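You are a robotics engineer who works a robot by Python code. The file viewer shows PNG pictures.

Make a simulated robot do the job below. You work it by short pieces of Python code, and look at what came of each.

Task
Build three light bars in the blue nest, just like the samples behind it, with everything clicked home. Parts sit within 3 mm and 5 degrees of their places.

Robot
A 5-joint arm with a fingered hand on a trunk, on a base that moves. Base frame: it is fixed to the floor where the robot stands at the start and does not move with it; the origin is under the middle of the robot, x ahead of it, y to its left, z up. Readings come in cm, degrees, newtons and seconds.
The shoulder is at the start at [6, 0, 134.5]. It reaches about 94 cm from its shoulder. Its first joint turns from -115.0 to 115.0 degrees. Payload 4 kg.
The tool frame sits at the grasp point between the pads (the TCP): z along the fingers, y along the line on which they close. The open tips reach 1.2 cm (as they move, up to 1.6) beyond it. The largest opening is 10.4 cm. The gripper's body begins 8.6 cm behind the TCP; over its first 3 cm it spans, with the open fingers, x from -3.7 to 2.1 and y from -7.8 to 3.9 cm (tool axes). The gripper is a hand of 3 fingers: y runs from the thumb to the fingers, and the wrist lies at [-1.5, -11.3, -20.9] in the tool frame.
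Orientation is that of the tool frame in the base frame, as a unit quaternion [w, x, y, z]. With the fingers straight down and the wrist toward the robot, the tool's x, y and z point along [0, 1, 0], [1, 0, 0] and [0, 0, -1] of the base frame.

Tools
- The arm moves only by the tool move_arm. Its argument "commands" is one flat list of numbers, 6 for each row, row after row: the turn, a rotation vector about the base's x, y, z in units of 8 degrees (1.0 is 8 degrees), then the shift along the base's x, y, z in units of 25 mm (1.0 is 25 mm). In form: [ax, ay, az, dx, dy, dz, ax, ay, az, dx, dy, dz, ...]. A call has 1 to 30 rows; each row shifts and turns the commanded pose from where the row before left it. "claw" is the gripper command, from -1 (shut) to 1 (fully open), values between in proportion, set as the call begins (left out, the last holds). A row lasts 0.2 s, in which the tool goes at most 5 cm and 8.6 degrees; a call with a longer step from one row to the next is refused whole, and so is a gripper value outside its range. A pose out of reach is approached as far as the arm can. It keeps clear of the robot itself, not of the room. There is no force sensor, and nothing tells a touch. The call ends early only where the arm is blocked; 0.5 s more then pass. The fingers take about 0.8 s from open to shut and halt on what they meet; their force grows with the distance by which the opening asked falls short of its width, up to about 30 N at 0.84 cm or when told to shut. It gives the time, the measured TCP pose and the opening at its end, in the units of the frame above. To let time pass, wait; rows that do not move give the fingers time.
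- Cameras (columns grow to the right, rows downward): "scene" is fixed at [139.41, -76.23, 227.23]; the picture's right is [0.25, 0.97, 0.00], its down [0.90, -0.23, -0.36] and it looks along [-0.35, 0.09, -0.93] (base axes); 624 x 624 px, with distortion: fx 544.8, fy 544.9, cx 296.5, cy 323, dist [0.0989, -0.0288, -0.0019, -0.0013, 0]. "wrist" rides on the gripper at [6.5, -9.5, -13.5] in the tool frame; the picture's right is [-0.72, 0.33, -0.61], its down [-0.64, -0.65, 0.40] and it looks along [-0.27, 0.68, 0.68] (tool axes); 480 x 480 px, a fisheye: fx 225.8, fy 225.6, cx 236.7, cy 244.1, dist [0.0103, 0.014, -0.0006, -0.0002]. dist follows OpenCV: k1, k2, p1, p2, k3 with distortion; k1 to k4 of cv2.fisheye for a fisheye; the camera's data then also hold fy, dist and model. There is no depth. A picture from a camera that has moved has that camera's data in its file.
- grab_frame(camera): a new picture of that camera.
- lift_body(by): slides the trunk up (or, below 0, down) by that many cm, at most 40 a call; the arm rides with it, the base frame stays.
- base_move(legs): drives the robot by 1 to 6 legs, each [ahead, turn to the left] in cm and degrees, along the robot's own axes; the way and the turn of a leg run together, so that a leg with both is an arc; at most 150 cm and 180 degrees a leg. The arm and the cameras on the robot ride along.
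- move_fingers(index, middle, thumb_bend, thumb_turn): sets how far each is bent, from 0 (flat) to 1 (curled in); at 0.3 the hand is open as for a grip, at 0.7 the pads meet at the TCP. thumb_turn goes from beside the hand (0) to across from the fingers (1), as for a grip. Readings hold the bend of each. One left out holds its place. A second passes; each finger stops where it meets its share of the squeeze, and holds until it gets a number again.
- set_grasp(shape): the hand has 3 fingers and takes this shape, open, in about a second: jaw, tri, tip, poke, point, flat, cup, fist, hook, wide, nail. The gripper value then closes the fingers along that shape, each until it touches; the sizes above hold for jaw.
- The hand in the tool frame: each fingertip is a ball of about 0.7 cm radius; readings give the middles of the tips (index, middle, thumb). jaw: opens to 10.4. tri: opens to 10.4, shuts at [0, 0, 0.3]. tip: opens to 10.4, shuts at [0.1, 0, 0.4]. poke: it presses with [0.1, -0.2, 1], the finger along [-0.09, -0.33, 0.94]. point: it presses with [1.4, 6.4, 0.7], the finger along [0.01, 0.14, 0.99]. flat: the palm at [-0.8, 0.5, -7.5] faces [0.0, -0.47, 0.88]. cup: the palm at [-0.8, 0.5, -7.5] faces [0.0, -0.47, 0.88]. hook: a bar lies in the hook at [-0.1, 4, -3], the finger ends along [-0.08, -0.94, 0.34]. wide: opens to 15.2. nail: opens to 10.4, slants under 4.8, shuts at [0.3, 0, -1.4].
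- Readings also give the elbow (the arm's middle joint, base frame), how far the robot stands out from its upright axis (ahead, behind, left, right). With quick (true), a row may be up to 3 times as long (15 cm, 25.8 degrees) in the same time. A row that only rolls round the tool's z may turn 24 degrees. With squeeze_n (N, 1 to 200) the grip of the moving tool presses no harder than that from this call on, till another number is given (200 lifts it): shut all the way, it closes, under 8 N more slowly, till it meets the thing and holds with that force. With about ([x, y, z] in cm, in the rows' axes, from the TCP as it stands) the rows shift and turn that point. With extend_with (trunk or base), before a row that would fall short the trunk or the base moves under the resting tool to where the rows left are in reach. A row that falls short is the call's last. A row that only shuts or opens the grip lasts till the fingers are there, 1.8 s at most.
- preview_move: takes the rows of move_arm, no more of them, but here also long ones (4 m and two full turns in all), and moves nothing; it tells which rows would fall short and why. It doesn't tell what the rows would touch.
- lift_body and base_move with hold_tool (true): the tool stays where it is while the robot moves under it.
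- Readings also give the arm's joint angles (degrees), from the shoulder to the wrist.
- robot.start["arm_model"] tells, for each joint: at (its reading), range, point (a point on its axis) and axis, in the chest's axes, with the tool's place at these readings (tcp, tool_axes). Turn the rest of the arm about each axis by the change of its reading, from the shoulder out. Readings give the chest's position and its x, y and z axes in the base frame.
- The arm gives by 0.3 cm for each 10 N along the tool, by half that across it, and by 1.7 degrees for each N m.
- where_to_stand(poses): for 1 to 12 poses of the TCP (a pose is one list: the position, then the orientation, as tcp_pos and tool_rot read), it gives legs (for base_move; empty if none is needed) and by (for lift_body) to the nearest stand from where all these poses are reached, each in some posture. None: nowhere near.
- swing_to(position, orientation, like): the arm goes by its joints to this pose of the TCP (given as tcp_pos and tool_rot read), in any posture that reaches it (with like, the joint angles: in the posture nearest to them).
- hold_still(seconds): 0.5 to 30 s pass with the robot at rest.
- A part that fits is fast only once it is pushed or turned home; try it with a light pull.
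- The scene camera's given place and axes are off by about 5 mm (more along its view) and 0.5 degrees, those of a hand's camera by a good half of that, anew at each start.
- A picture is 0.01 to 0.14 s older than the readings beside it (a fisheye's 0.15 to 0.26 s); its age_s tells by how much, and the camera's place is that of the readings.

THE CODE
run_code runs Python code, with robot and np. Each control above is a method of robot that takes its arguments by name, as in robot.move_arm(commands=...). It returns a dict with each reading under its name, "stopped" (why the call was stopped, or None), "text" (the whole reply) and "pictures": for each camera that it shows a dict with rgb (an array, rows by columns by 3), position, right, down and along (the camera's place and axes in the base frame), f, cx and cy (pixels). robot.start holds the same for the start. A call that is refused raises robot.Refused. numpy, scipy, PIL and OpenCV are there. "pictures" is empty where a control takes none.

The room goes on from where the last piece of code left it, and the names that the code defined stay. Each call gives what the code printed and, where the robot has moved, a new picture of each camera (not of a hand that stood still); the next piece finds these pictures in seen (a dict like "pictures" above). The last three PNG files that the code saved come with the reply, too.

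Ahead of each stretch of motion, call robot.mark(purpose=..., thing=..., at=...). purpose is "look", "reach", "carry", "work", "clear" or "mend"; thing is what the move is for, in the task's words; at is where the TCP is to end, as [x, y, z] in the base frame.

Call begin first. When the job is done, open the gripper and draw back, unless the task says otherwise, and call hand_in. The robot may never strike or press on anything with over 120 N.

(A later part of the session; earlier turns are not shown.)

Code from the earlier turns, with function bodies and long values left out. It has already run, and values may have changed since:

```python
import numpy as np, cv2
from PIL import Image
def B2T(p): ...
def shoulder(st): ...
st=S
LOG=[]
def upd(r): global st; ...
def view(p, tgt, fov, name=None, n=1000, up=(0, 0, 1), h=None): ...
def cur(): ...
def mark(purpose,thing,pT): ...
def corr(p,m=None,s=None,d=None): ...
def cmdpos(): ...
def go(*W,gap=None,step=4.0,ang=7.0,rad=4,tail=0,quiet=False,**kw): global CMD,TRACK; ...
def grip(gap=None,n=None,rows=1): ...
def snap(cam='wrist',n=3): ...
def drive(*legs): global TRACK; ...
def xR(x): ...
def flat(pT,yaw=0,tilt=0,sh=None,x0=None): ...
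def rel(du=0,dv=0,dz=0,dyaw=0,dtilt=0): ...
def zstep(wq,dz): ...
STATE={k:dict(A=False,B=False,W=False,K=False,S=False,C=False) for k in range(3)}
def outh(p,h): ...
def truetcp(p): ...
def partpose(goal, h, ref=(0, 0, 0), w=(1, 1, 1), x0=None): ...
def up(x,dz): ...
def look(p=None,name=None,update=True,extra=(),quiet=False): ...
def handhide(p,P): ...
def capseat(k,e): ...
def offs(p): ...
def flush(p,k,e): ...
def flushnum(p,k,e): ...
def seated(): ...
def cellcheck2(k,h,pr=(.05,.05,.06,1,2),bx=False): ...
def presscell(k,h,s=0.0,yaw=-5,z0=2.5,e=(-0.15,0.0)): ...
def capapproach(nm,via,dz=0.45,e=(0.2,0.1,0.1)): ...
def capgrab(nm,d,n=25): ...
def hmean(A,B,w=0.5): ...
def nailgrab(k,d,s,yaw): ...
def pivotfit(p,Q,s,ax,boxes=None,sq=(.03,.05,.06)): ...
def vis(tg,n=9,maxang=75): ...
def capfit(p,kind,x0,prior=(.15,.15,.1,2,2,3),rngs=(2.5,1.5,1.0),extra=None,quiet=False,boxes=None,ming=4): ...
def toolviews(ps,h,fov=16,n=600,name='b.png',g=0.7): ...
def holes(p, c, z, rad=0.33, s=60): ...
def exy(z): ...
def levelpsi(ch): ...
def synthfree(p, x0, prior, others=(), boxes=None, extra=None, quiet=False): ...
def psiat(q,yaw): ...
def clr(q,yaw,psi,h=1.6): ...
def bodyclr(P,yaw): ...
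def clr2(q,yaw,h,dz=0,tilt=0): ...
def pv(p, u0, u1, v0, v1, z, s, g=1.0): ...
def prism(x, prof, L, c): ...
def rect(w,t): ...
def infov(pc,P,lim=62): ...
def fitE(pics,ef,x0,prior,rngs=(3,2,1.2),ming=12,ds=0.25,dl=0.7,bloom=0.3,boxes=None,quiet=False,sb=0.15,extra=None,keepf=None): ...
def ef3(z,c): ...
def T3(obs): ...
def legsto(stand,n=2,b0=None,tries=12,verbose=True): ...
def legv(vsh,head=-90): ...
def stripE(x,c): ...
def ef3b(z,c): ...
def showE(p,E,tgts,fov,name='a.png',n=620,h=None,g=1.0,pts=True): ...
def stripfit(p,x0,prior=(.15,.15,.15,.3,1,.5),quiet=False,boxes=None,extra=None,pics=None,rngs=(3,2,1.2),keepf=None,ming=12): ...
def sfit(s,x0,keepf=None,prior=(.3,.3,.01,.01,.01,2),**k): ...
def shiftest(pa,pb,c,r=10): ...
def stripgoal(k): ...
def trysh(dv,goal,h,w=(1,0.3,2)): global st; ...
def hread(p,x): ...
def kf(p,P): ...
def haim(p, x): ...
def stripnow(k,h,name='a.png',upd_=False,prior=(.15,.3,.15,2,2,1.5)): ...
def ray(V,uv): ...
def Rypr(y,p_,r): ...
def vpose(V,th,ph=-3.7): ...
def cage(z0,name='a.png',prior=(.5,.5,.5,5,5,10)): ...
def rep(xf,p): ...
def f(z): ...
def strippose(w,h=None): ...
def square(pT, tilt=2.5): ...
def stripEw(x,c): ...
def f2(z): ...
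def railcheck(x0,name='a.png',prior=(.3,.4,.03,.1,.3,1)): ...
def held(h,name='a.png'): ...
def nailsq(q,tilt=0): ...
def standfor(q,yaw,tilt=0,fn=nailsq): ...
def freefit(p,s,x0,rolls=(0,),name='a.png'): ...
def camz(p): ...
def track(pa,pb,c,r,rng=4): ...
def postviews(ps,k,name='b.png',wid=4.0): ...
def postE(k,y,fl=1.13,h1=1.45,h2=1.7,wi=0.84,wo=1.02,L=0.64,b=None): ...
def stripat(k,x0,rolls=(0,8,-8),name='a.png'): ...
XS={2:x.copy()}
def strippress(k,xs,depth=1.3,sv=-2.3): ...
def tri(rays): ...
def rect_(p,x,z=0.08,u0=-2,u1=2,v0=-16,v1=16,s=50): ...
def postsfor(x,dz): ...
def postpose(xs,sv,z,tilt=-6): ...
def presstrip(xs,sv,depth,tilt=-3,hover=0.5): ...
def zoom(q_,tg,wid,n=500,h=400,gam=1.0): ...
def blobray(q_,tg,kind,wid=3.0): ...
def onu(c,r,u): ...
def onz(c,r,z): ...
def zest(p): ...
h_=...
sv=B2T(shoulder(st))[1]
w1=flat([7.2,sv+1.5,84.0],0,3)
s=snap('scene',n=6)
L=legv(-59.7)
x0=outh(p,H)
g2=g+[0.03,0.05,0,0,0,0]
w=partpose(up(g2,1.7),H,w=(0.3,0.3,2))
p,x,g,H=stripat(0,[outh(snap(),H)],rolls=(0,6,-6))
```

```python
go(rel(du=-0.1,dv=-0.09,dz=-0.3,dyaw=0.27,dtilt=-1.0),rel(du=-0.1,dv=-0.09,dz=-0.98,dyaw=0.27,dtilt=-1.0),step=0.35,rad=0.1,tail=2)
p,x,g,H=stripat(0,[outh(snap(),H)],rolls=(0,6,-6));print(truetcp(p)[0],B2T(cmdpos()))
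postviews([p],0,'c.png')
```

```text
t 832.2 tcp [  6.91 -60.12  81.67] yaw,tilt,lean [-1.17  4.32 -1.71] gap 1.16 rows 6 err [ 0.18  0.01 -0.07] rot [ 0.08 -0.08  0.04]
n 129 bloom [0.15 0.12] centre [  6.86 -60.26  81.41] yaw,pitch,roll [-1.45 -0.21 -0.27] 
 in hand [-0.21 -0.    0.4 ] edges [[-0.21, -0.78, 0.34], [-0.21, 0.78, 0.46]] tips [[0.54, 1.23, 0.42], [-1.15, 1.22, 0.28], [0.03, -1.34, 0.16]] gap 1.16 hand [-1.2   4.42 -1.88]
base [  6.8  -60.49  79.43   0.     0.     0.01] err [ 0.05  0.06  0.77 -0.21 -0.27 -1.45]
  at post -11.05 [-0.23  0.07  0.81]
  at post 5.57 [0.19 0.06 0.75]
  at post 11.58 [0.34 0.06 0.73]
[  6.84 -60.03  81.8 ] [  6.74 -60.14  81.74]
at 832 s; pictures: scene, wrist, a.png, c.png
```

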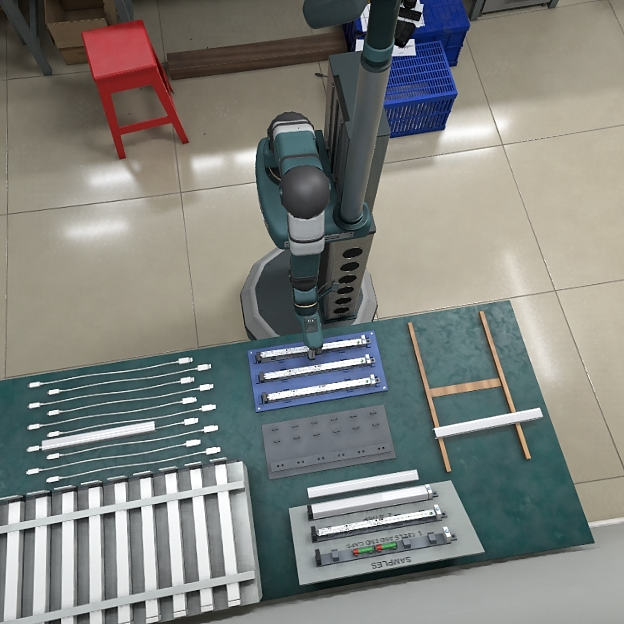

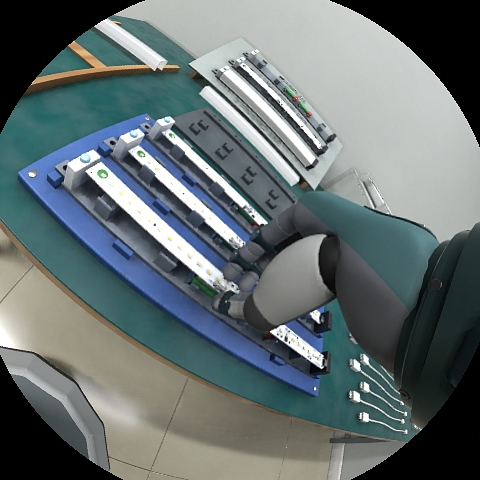

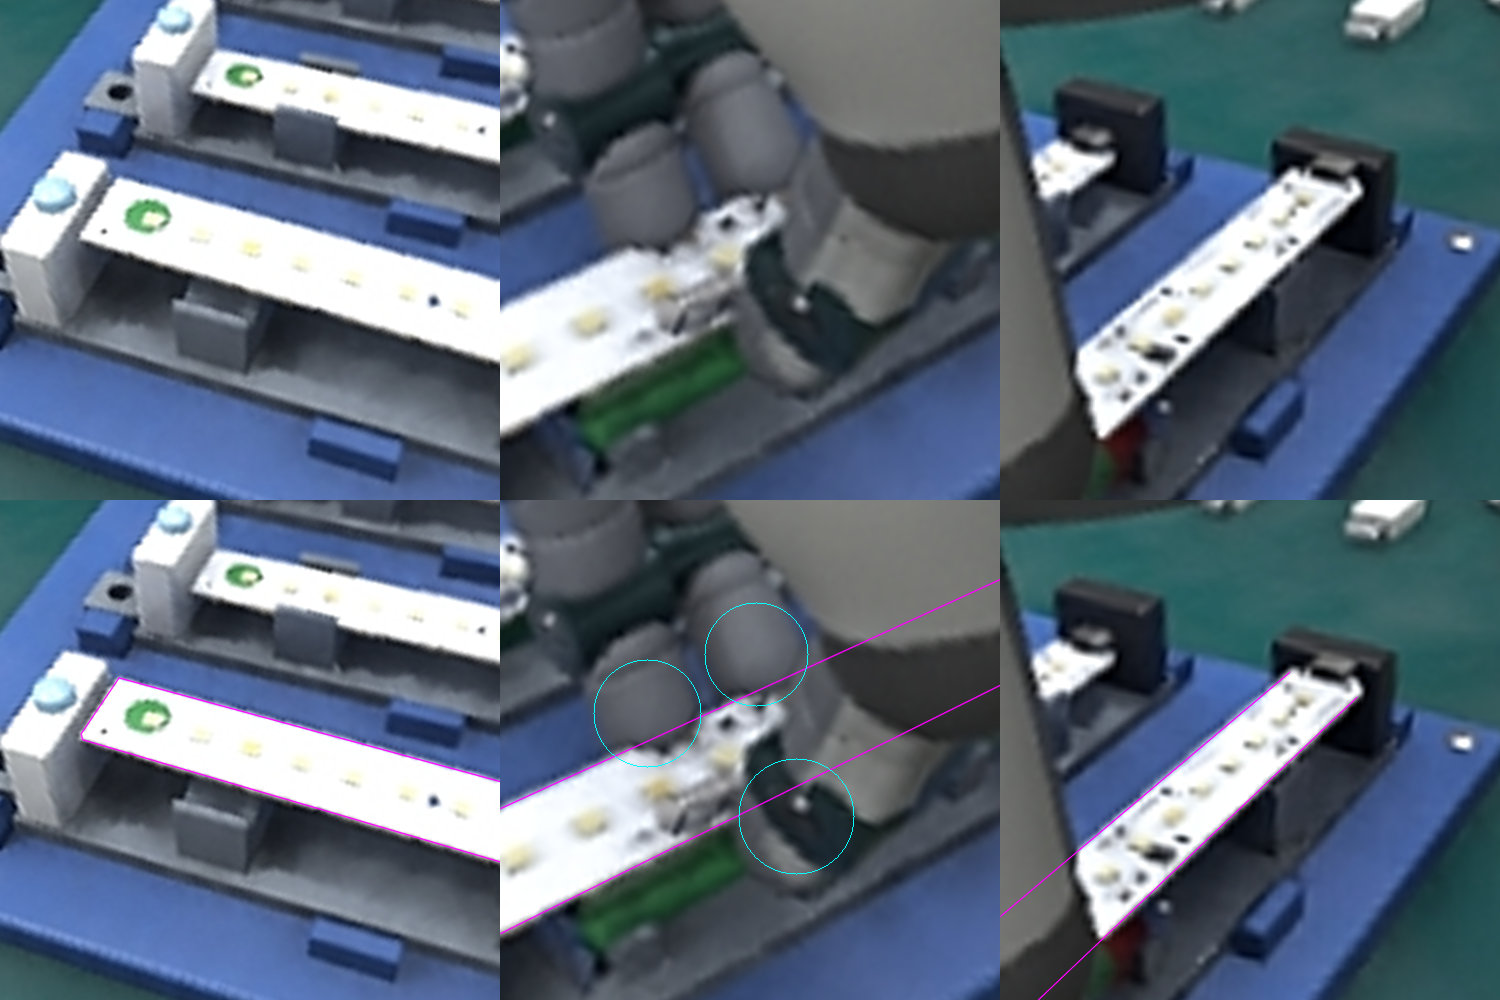

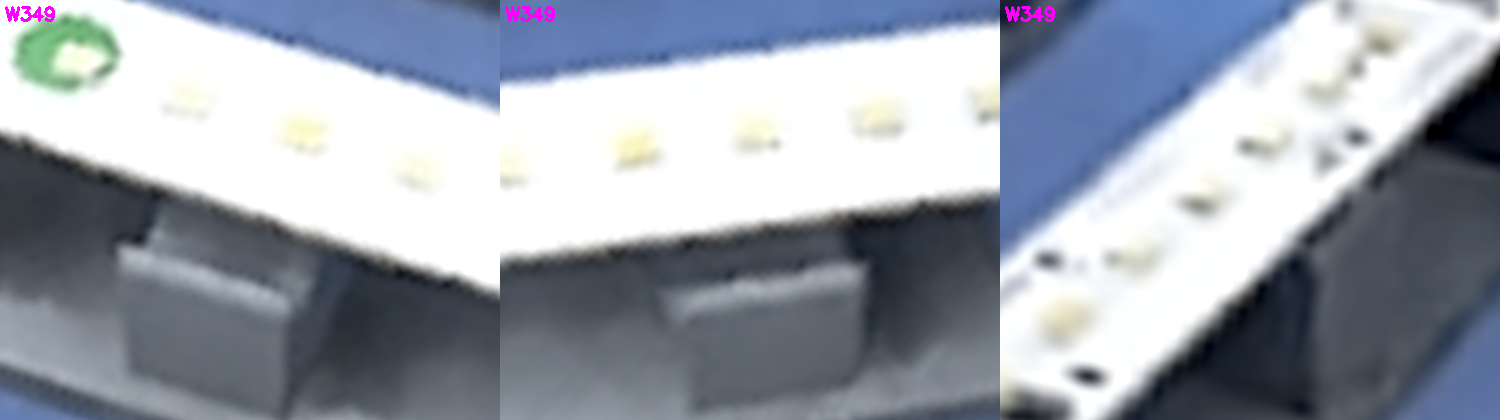

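```python
go(rel(dz=0.02,dyaw=1.4),step=0.35,ang=0.7,tail=2)
p,x,g,H=stripat(0,[outh(snap(),H)],rolls=(0,6,-6));print(truetcp(p)[0],B2T(cmdpos()))
postviews([p],0,'c.png')
```

```text
t 833.5 tcp [  6.67 -60.24  81.86] yaw,tilt,lean [-0.09  4.34 -2.56] gap 1.16 rows 6 err [-0.08 -0.11  0.1 ] rot [ 0.26 -0.09 -0.25]
n 128 bloom [0.15 0.12] centre [  6.81 -60.32  81.44] yaw,pitch,roll [-0.41 -1.15  0.11] 
 in hand [-0.22 -0.02  0.38] edges [[-0.22, -0.79, 0.32], [-0.22, 0.76, 0.44]] tips [[0.54, 1.23, 0.42], [-1.15, 1.22, 0.28], [0.03, -1.34, 0.16]] gap 1.16 hand [-0.05  4.24 -2.77]
base [  6.81 -60.5   79.43   0.     0.     0.02] err [ 0.01  0.01  0.8  -1.15  0.11 -0.43]
  at post -11.05 [-0.08  0.01  1.03]
  at post 5.57 [0.05 0.01 0.69]
  at post 11.58 [0.09 0.01 0.57]
[  6.8  -60.08  81.81] [  6.74 -60.14  81.76]
at 834 s; pictures: scene, wrist, a.png, c.png
```

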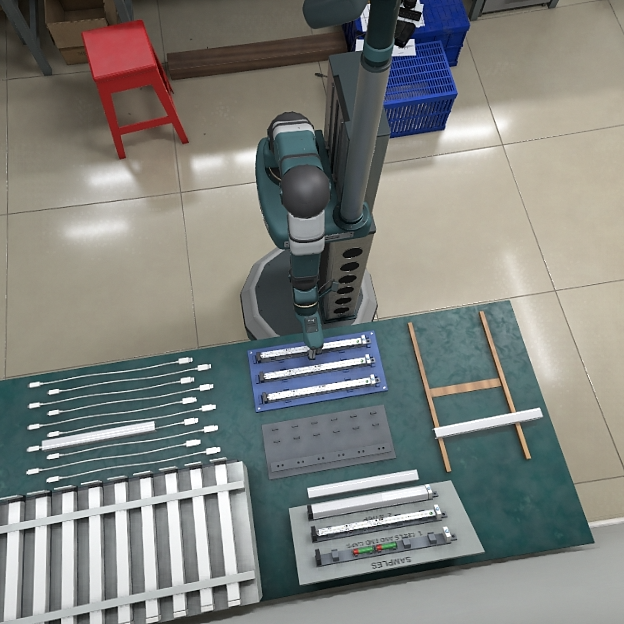

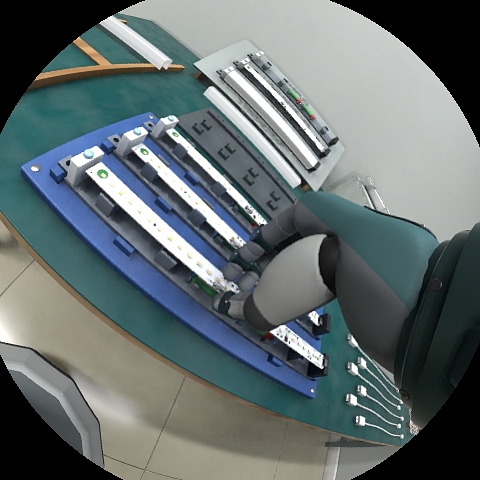

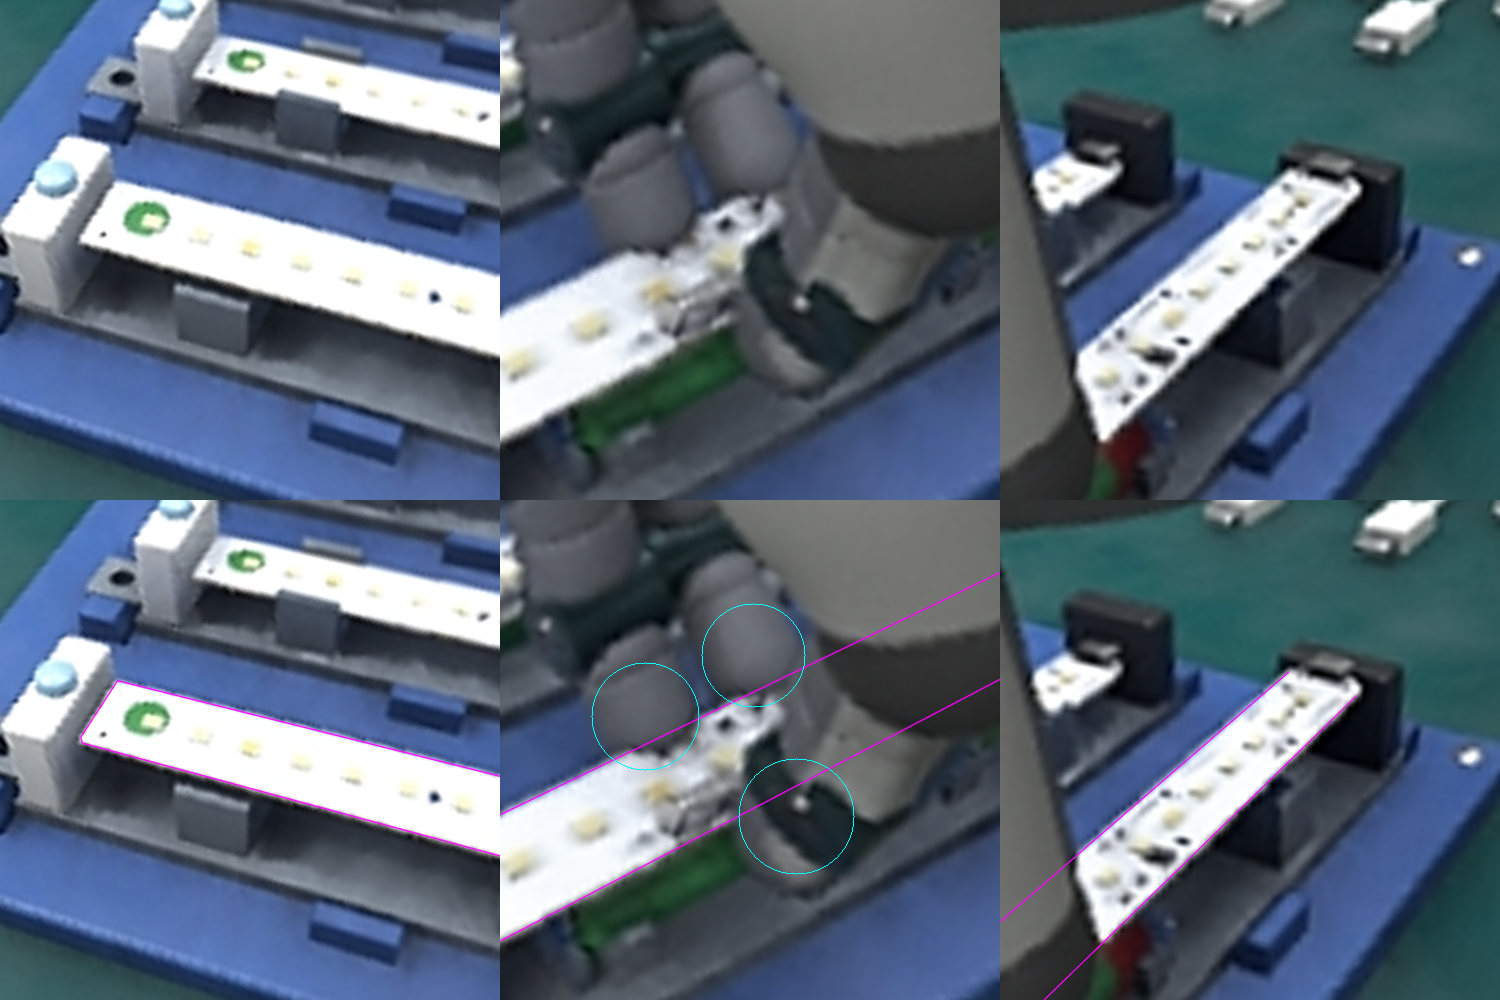

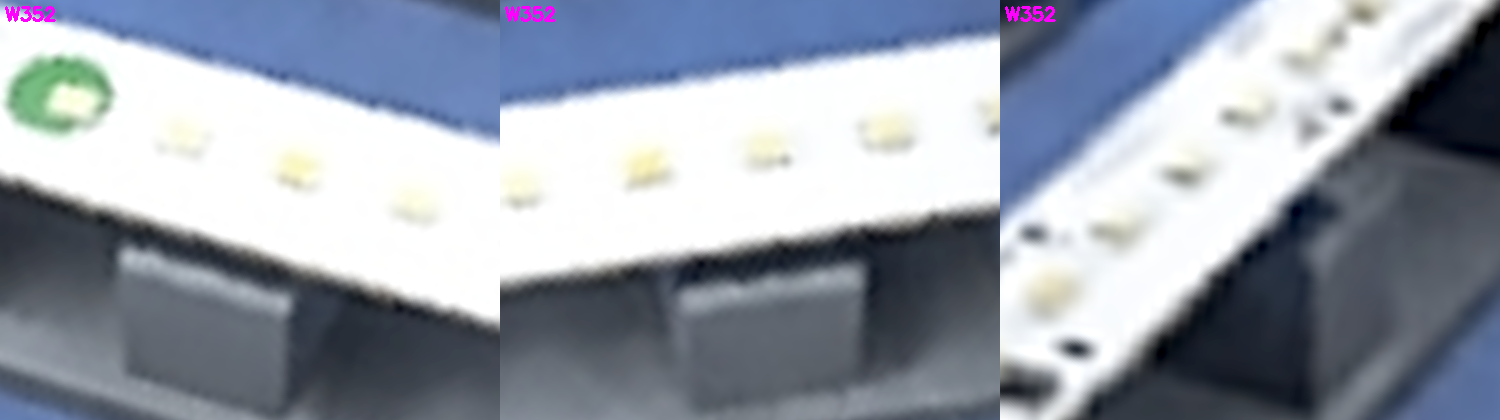

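```python
go(rel(du=0.03,dv=0.06,dz=-0.05,dyaw=0.35),rel(du=0.03,dv=0.06,dz=-0.38,dyaw=0.35),step=0.2,rad=0.03,tail=2)
p,x,g,H=stripat(0,[outh(snap(),H)],rolls=(0,6,-6));print(truetcp(p)[0],B2T(cmdpos()))
postviews([p],0,'c.png')
```

```text
t 834.9 tcp [  6.8  -60.09  81.45] yaw,tilt,lean [ 0.58  4.18 -3.08] gap 1.13 rows 6 err [ 0.04 -0.01  0.07] rot [-0.05  0.06  0.04]
n 128 bloom [0.15 0.12] centre [  6.86 -60.22  81.1 ] yaw,pitch,roll [ 0.17 -1.46  0.45] 
 in hand [-0.22 -0.01  0.39] edges [[-0.22, -0.79, 0.33], [-0.23, 0.77, 0.45]] tips [[0.54, 1.23, 0.42], [-1.15, 1.22, 0.28], [-0.03, -1.33, 0.34]] gap 1.13 hand [ 0.59  4.15 -3.09]
base [  6.81 -60.49  79.43   0.     0.     0.04] err [ 0.05  0.1   0.46 -1.46  0.45  0.12]
  at post -11.05 [0.08 0.11 0.75]
  at post 5.57 [0.04 0.1  0.33]
  at post 11.58 [0.03 0.1  0.17]
[  6.84 -59.98  81.48] [  6.77 -60.07  81.39]
at 835 s; pictures: scene, wrist, a.png, c.png
```

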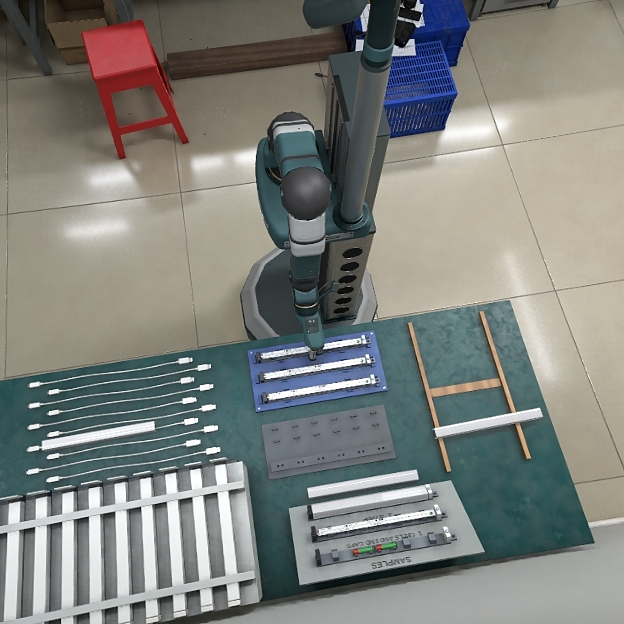

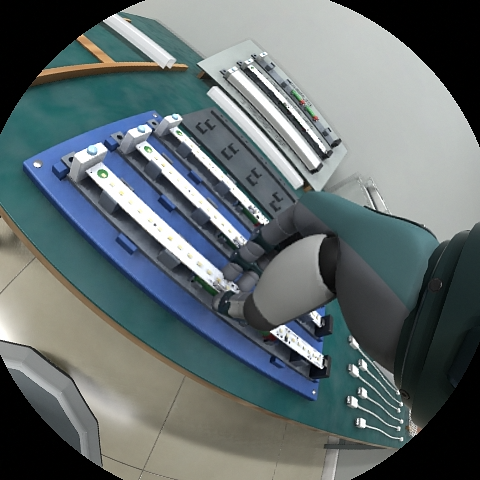

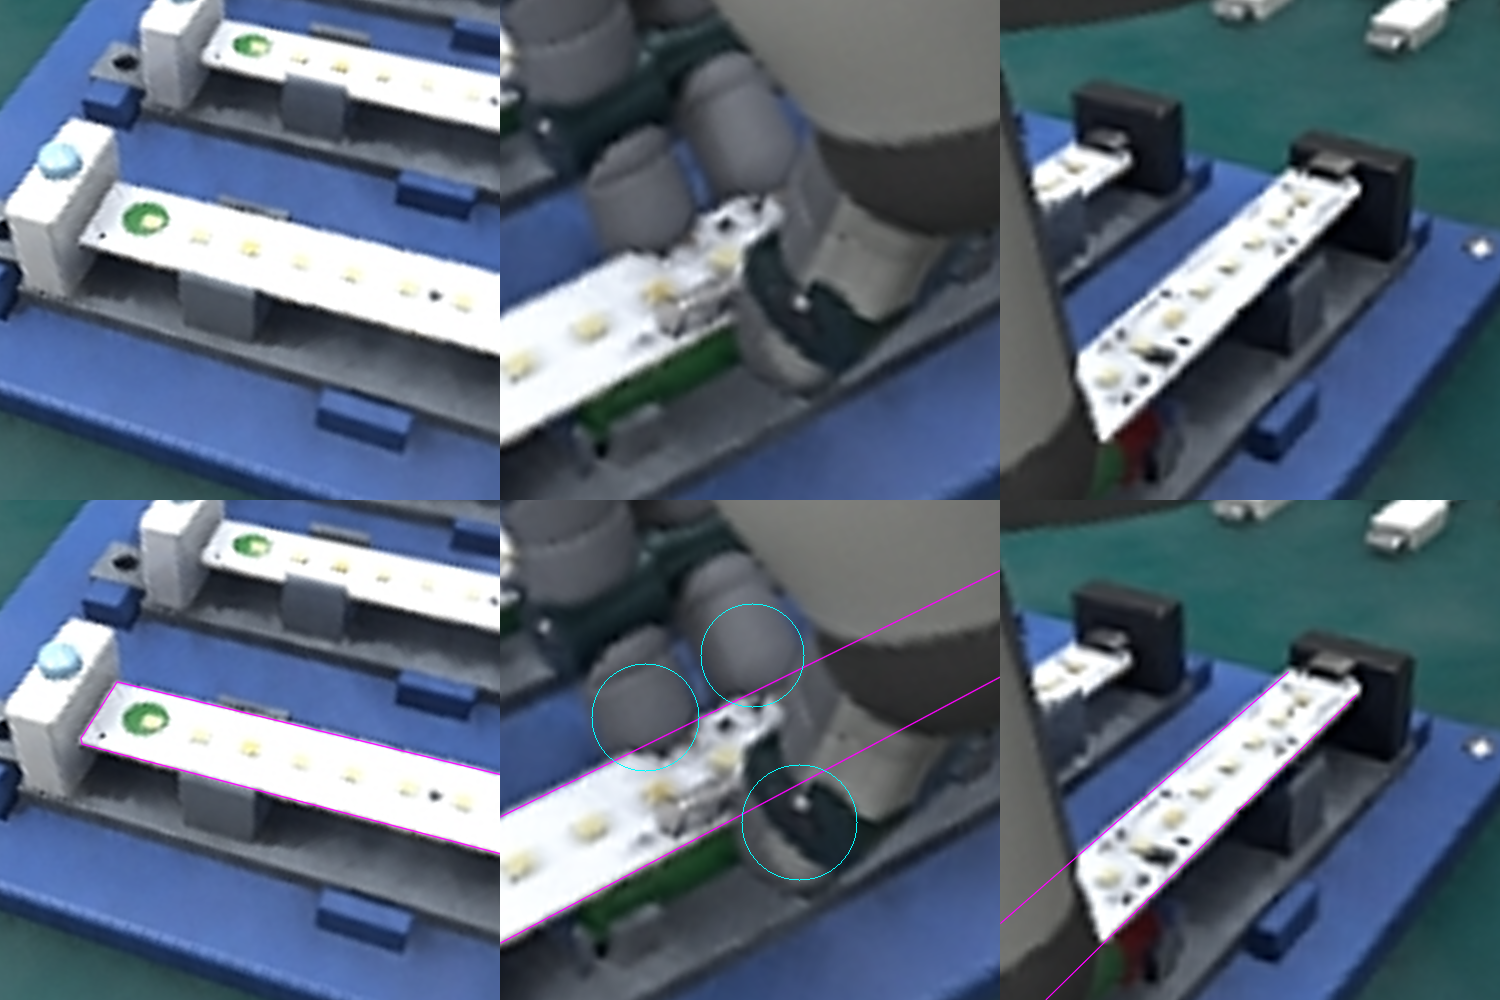

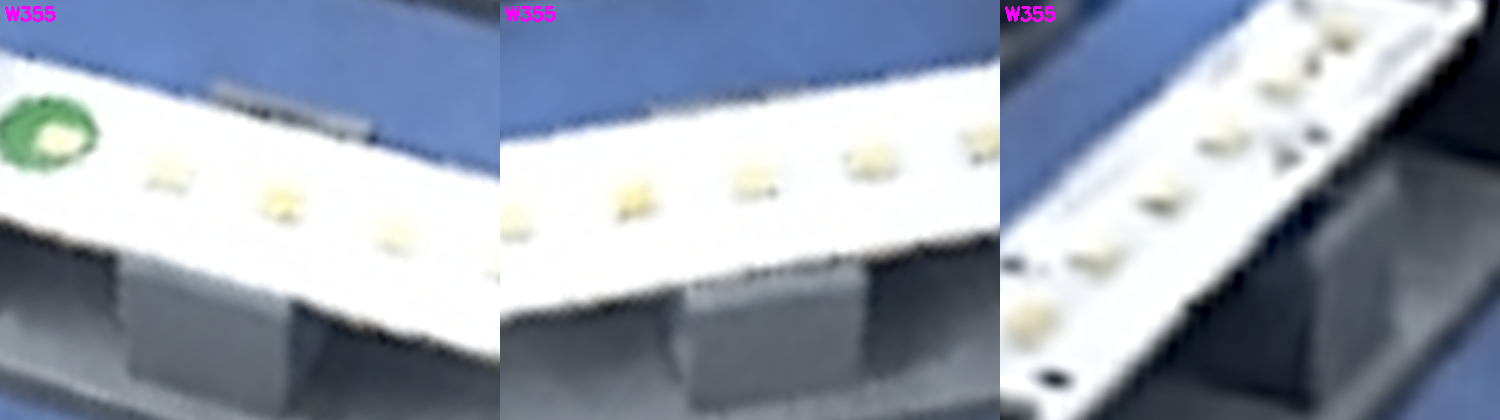

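```python
go(rel(dz=-0.3),step=0.15,tail=2)
p,x,g,H=stripat(0,[outh(snap(),H),g+[0.03,0.1,0.15,0,0,0]],rolls=(0,6,-6));print(truetcp(p)[0],B2T(cmdpos()))
postviews([p],0,'c.png')
```

```text
t 836.2 tcp [  6.72 -60.17  81.36] yaw,tilt,lean [ 0.42  4.11 -3.16] gap 1.08 rows 6 err [-0.05 -0.1   0.27] rot [-0.13  0.13 -0.13]
n 128 bloom [0.15 0.12] centre [  6.81 -60.29  80.86] yaw,pitch,roll [ 0.2  -0.78 -0.13] 
 in hand [-0.27 -0.02  0.4 ] edges [[-0.26, -0.8, 0.34], [-0.27, 0.75, 0.45]] tips [[0.54, 1.23, 0.42], [-1.18, 1.14, 0.31], [-0.11, -1.34, 0.32]] gap 1.08 hand [ 0.54  4.15 -3.1 ]
base [  6.79 -60.48  79.43   0.     0.     0.09] err [ 0.02  0.02  0.22 -0.78 -0.13  0.11]
  at post -11.05 [0.04 0.02 0.37]
  at post 5.57 [0.01 0.02 0.15]
  at post 11.58 [-0.    0.02  0.07]
[  6.8  -60.    81.25] [  6.77 -60.07  81.09]
at 836 s; pictures: scene, wrist, a.png, c.png
```

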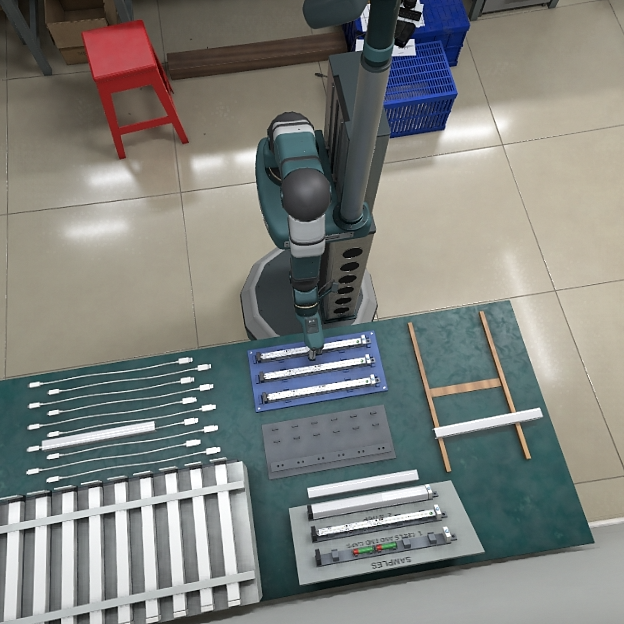

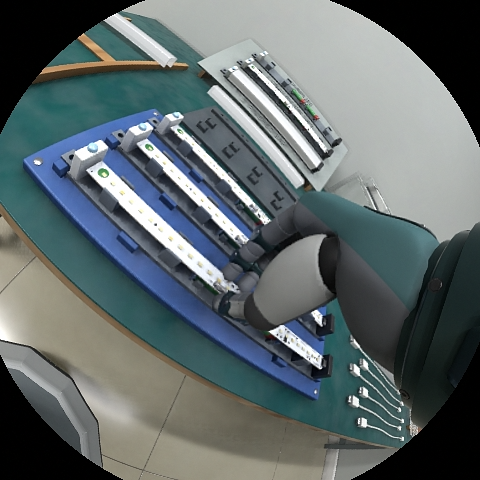

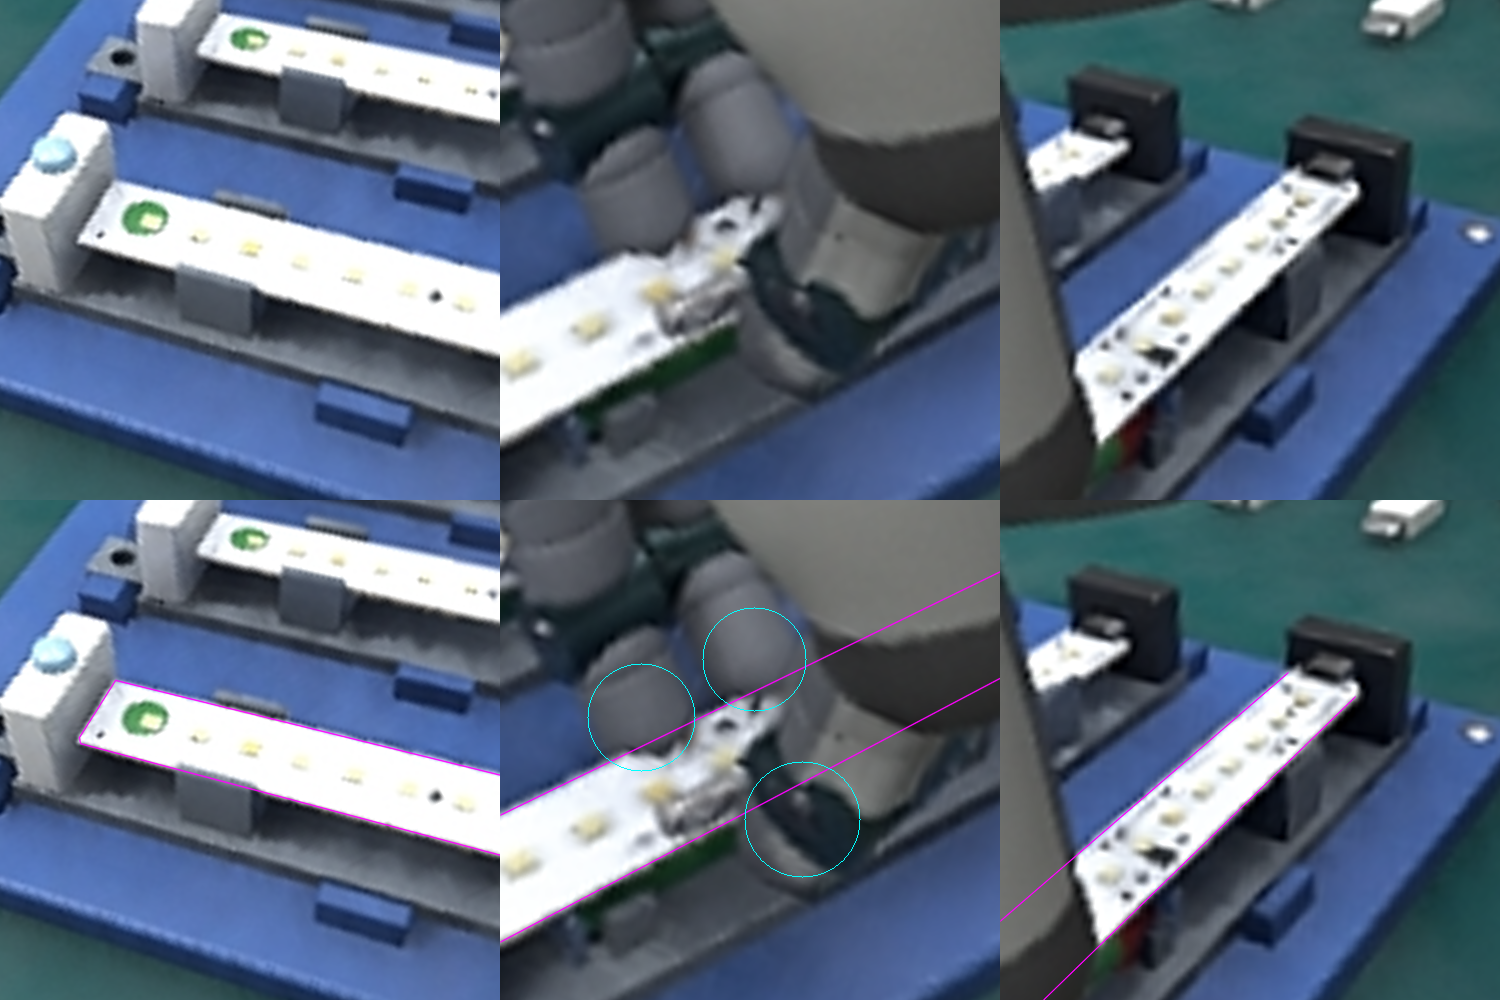

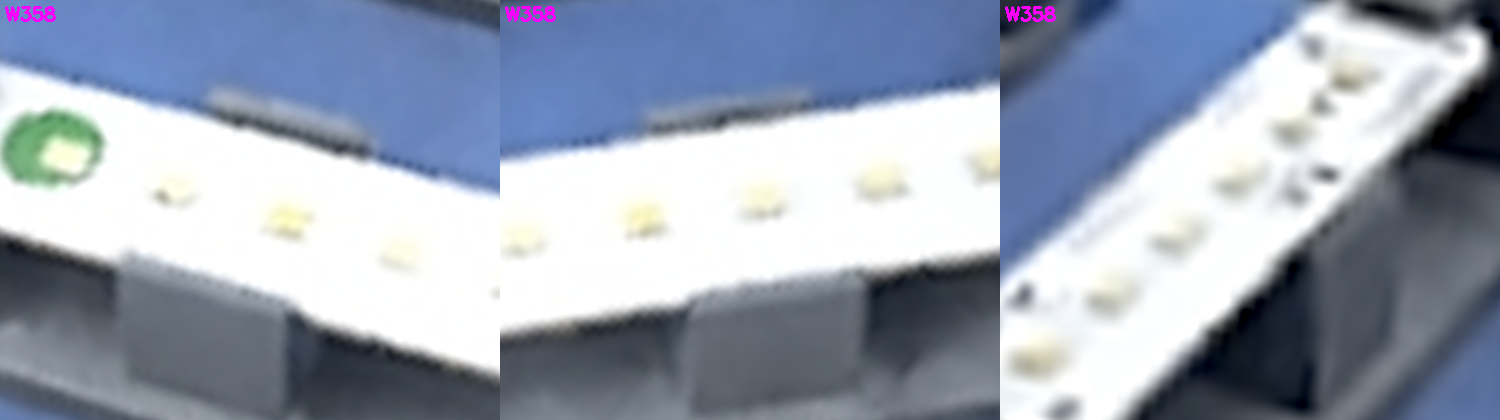

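```python
go(rel(dz=-0.08),step=0.15,tail=1)
p,x,g,H=stripat(0,[x],rolls=(0,6,-6))
lowpost=(x[:3]+xR(x)@[0,-11.22,0])[2]-g[2]
if lowpost<0.33:
    mark('clear','LED strip',B2T(cur()[0]))
    grip(2.3,rows=3)
    p,x,g,h=stripat(0,[x,g+[0.03,0.08,0.06,0,0,0]],rolls=(0,8));XS[0]=x.copy()
postviews([p],0,'c.png')
```

```text
t 836.7 tcp [  6.74 -60.12  81.01] yaw,tilt,lean [ 0.58  4.18 -3.08] gap 1.08 rows 2 err [-0.03 -0.04  0.  ] rot [-0.05  0.06  0.04]
n 128 bloom [0.15 0.12] centre [  6.84 -60.25  80.77] yaw,pitch,roll [ 0.28 -0.4   0.15] 
 in hand [-0.27 -0.01  0.41] edges [[-0.26, -0.79, 0.35], [-0.27, 0.77, 0.47]] tips [[0.54, 1.23, 0.42], [-1.18, 1.14, 0.31], [-0.11, -1.34, 0.32]] gap 1.08 hand [ 0.57  4.17 -3.05]
base [  6.79 -60.49  79.43   0.     0.     0.08] err [ 0.05  0.07  0.13 -0.4   0.15  0.2 ]
  at post -11.05 [0.09 0.07 0.21]
  at post 5.57 [0.03 0.07 0.09]
  at post 11.58 [0.01 0.07 0.05]
t 838.1 tcp [  6.74 -60.12  81.01] [ 0.58  4.18 -3.08] gap 2.25 bend [0.61, 0.61, 0.61, 1.0] tips [[0.68, 1.87, 0.38], [-1.13, 1.84, 0.42], [-0.01, -2.04, 0.26]]
n 132 bloom [0.15 0.12] centre [  6.83 -60.21  80.69] yaw,pitch,roll [ 0.21 -0.09  1.93] 
 in hand [-0.29 -0.04  0.44] edges [[-0.29, -0.82, 0.36], [-0.29, 0.73, 0.53]] tips [[0.68, 1.87, 0.38], [-1.13, 1.84, 0.42], [-0.01, -2.04, 0.26]] gap 2.25 hand [ 0.59  4.18 -3.07]
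base [  6.79 -60.49  79.43   0.     0.     0.1 ] err [ 0.04  0.11  0.05 -0.1   1.93  0.11]
  at post -11.05 [0.06 0.11 0.06]
  at post 5.57 [0.03 0.11 0.04]
  at post 11.58 [0.02 0.11 0.03]
at 838 s; pictures: scene, wrist, a.png, c.png
```

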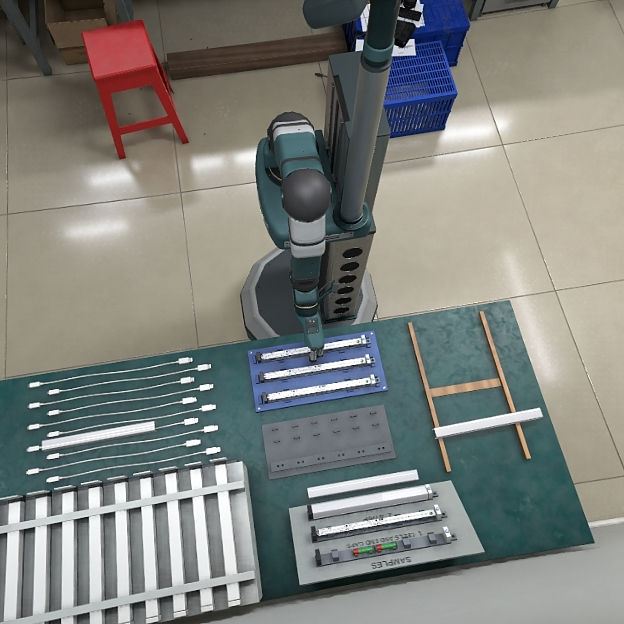

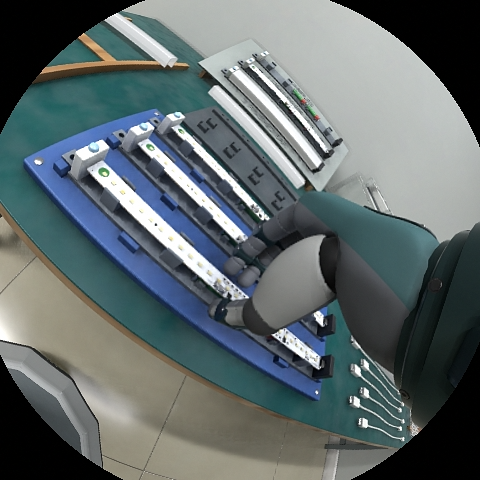

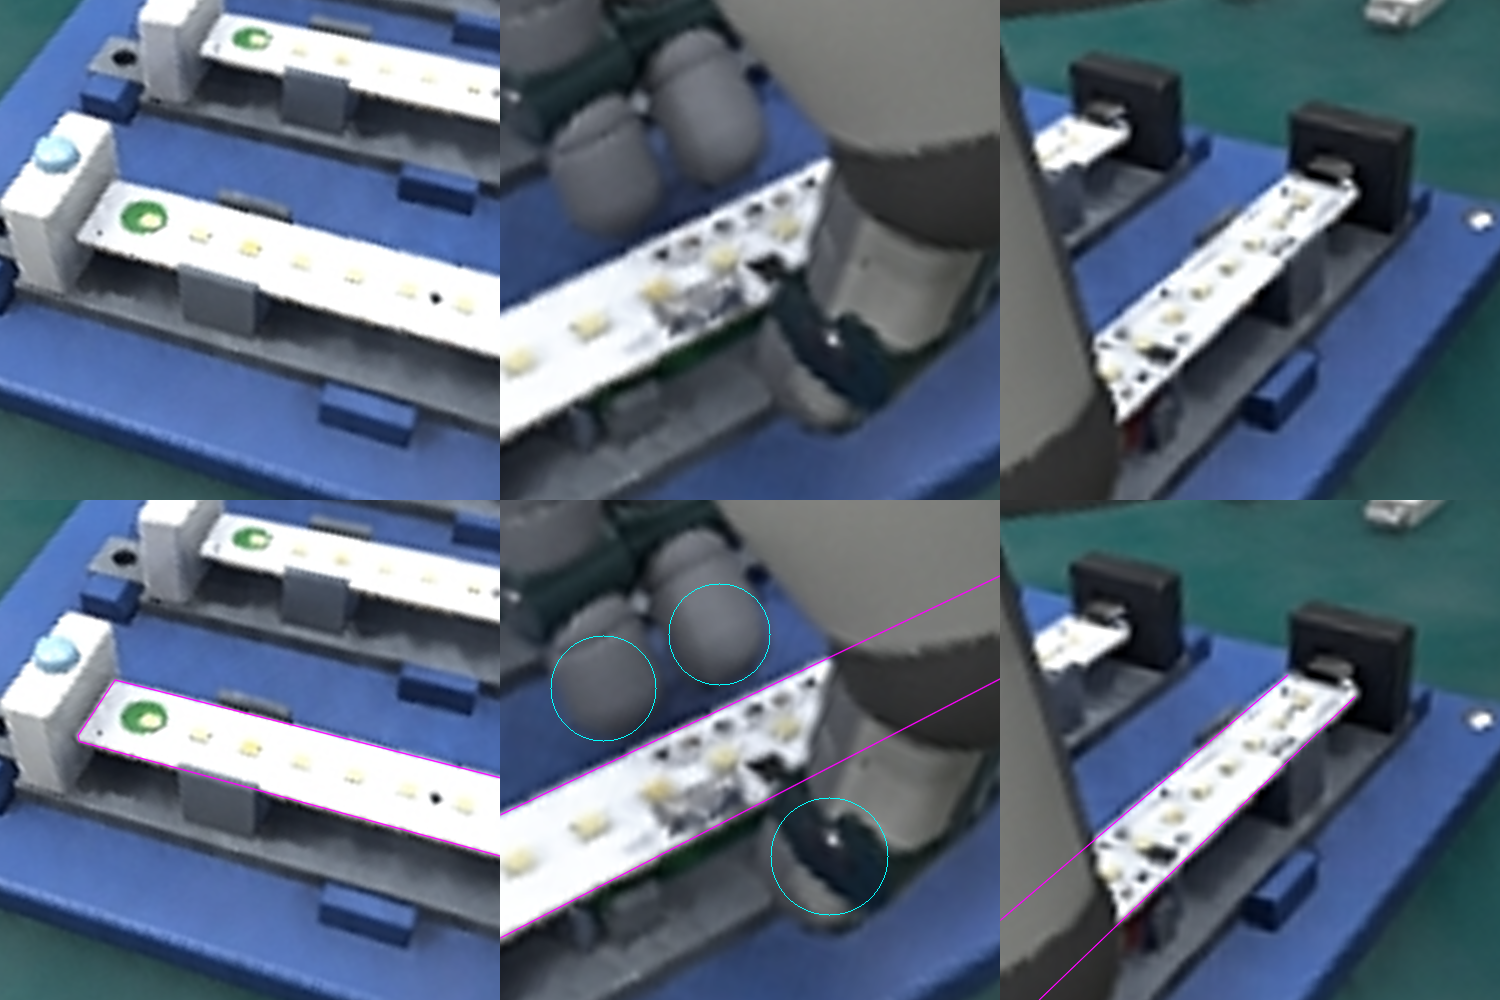

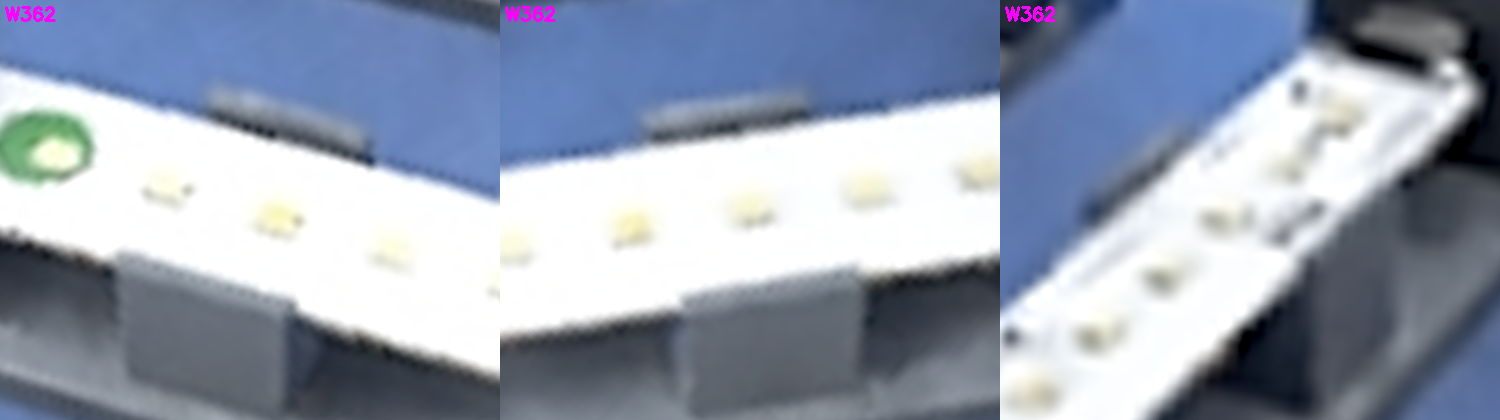

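```python
STATE[0]['S']=True
GP={q_['id']:q_ for q_ in LOG}
def nearest(tg,n=6,cond=None):
    o=[]
    for q_ in LOG:
        if q_['model']!='fisheye': continue
        pc=corr(q_);c=B2T(pc['position'])
        if infov(pc,np.array([tg],float))[0] and not handhide(q_,np.array([tg],float))[0] and (cond is None or cond(q_,c)): o.append((round(np.linalg.norm(c-tg),1),q_['id'],np.round(c,0).tolist()))
    return sorted(o)[:n]
for nm,tg in(('rail+',[34,-3.2,80.2]),('rail-',[35,-31.8,80.2]),('tab+',[44.5,-39,79]),('tab-',[44.5,-68,79]),('cab+',[20.5,-106,79]),('cab-',[20.5,-135,79])):
    print(nm,nearest(np.array(tg)))
s=snap('scene',n=8)
Image.fromarray(np.vstack([zoom(s,np.array(t),40,n=1400,h=330) for t in([34.5,-17.5,80],[44.5,-53.5,79],[20.5,-120.5,79])])).save('a.png')
```

```text
rail+ [(np.float64(22.2), 'W334', [18.0, -13.0, 92.0]), (np.float64(22.2), 'W336', [18.0, -13.0, 92.0]), (np.float64(22.3), 'W332', [19.0, -14.0, 93.0]), (np.float64(22.5), 'W338', [19.0, -13.0, 93.0]), (np.float64(25.2), 'W310', [14.0, -14.0, 92.0]), (np.float64(25.2), 'W312', [15.0, -14.0, 92.0])]
rail- [(np.float64(12.9), 'W179', [27.0, -35.0, 89.0]), (np.float64(14.0), 'W178', [27.0, -35.0, 91.0]), (np.float64(27.5), 'W332', [19.0, -14.0, 93.0]), (np.float64(27.5), 'W334', [18.0, -13.0, 92.0]), (np.float64(27.5), 'W336', [18.0, -13.0, 92.0]), (np.float64(27.8), 'W338', [19.0, -13.0, 93.0])]
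tab+ [(np.float64(20.6), 'W153', [27.0, -41.0, 89.0]), (np.float64(20.9), 'W179', [27.0, -35.0, 89.0]), (np.float64(21.3), 'W152', [26.0, -41.0, 90.0]), (np.float64(21.7), 'W178', [27.0, -35.0, 91.0]), (np.float64(21.9), 'W122', [27.0, -46.0, 89.0]), (np.float64(22.5), 'W121', [27.0, -46.0, 91.0])]
tab- [(np.float64(21.3), 'W101', [27.0, -63.0, 89.0]), (np.float64(21.9), 'W100', [27.0, -63.0, 90.0]), (np.float64(23.2), 'W79', [27.0, -57.0, 89.0]), (np.float64(23.2), 'W80', [27.0, -57.0, 89.0]), (np.float64(23.3), 'W81', [27.0, -57.0, 89.0]), (np.float64(23.3), 'W82', [27.0, -57.0, 89.0])]
cab+ [(np.float64(44.9), 'W101', [27.0, -63.0, 89.0]), (np.float64(45.1), 'W100', [27.0, -63.0, 90.0]), (np.float64(47.0), 'W297', [12.0, -63.0, 96.0]), (np.float64(47.2), 'W296', [12.0, -63.0, 96.0]), (np.float64(48.7), 'W298', [11.0, -61.0, 95.0]), (np.float64(50.6), 'W79', [27.0, -57.0, 89.0])]
cab- [(np.float64(73.3), 'W101', [27.0, -63.0, 89.0]), (np.float64(73.4), 'W100', [27.0, -63.0, 90.0]), (np.float64(74.5), 'W296', [12.0, -63.0, 96.0]), (np.float64(74.5), 'W297', [12.0, -63.0, 96.0]), (np.float64(76.3), 'W298', [11.0, -61.0, 95.0]), (np.float64(79.1), 'W79', [27.0, -57.0, 89.0])]
at 838 s; pictures: a.png
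```

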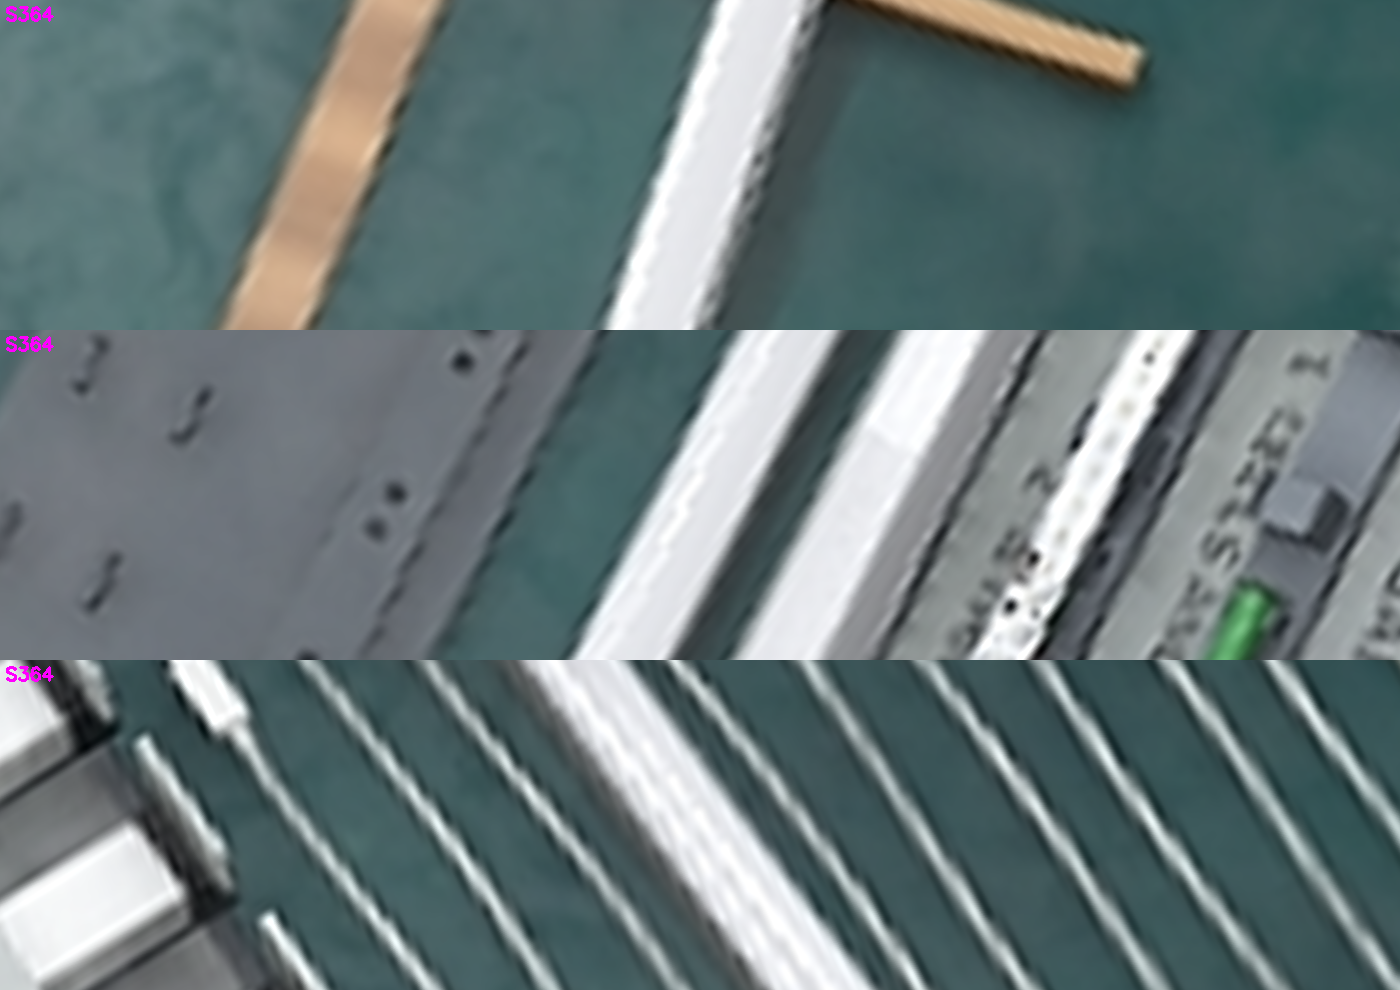

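```python
r1=[zoom(GP['W179'],np.array([35,-31.3,80.2]),7),zoom(GP['W178'],np.array([35,-31.3,80.2]),7),zoom(GP['W334'],np.array([34,-3.8,80.2]),7)]
r2=[zoom(GP['W153'],np.array([44.5,-40,79]),9),zoom(GP['W101'],np.array([44.5,-67,79]),9),zoom(GP['W101'],np.array([20.5,-108,79]),12)]
r3=[zoom(GP['W297'],np.array([20.5,-110,79]),16),zoom(GP['W153'],np.array([49,-40,84]),9),zoom(GP['W101'],np.array([49,-67,84]),9)]
Image.fromarray(np.vstack([np.hstack(r) for r in(r1,r2,r3)])).save('a.png')
def topv(s,tg,wid,n=1400,h=400):
    pc=corr(s);d=np.linalg.norm(B2T(pc['position'])-tg);return view(pc,np.array(tg,float),np.degrees(2*np.arctan(wid/2/d)),n=n,h=h,up=(1,0,0))['rgb']
Image.fromarray(np.vstack([topv(s,np.array(t),w_,h=h_) for t,w_,h_ in(([34.5,-17.5,80],40,300),([44.5,-53.5,79],40,300),([20.5,-118.5,79],56,600))])).save('b.png')
```

```text
at 838 s; pictures: a.png, b.png
```

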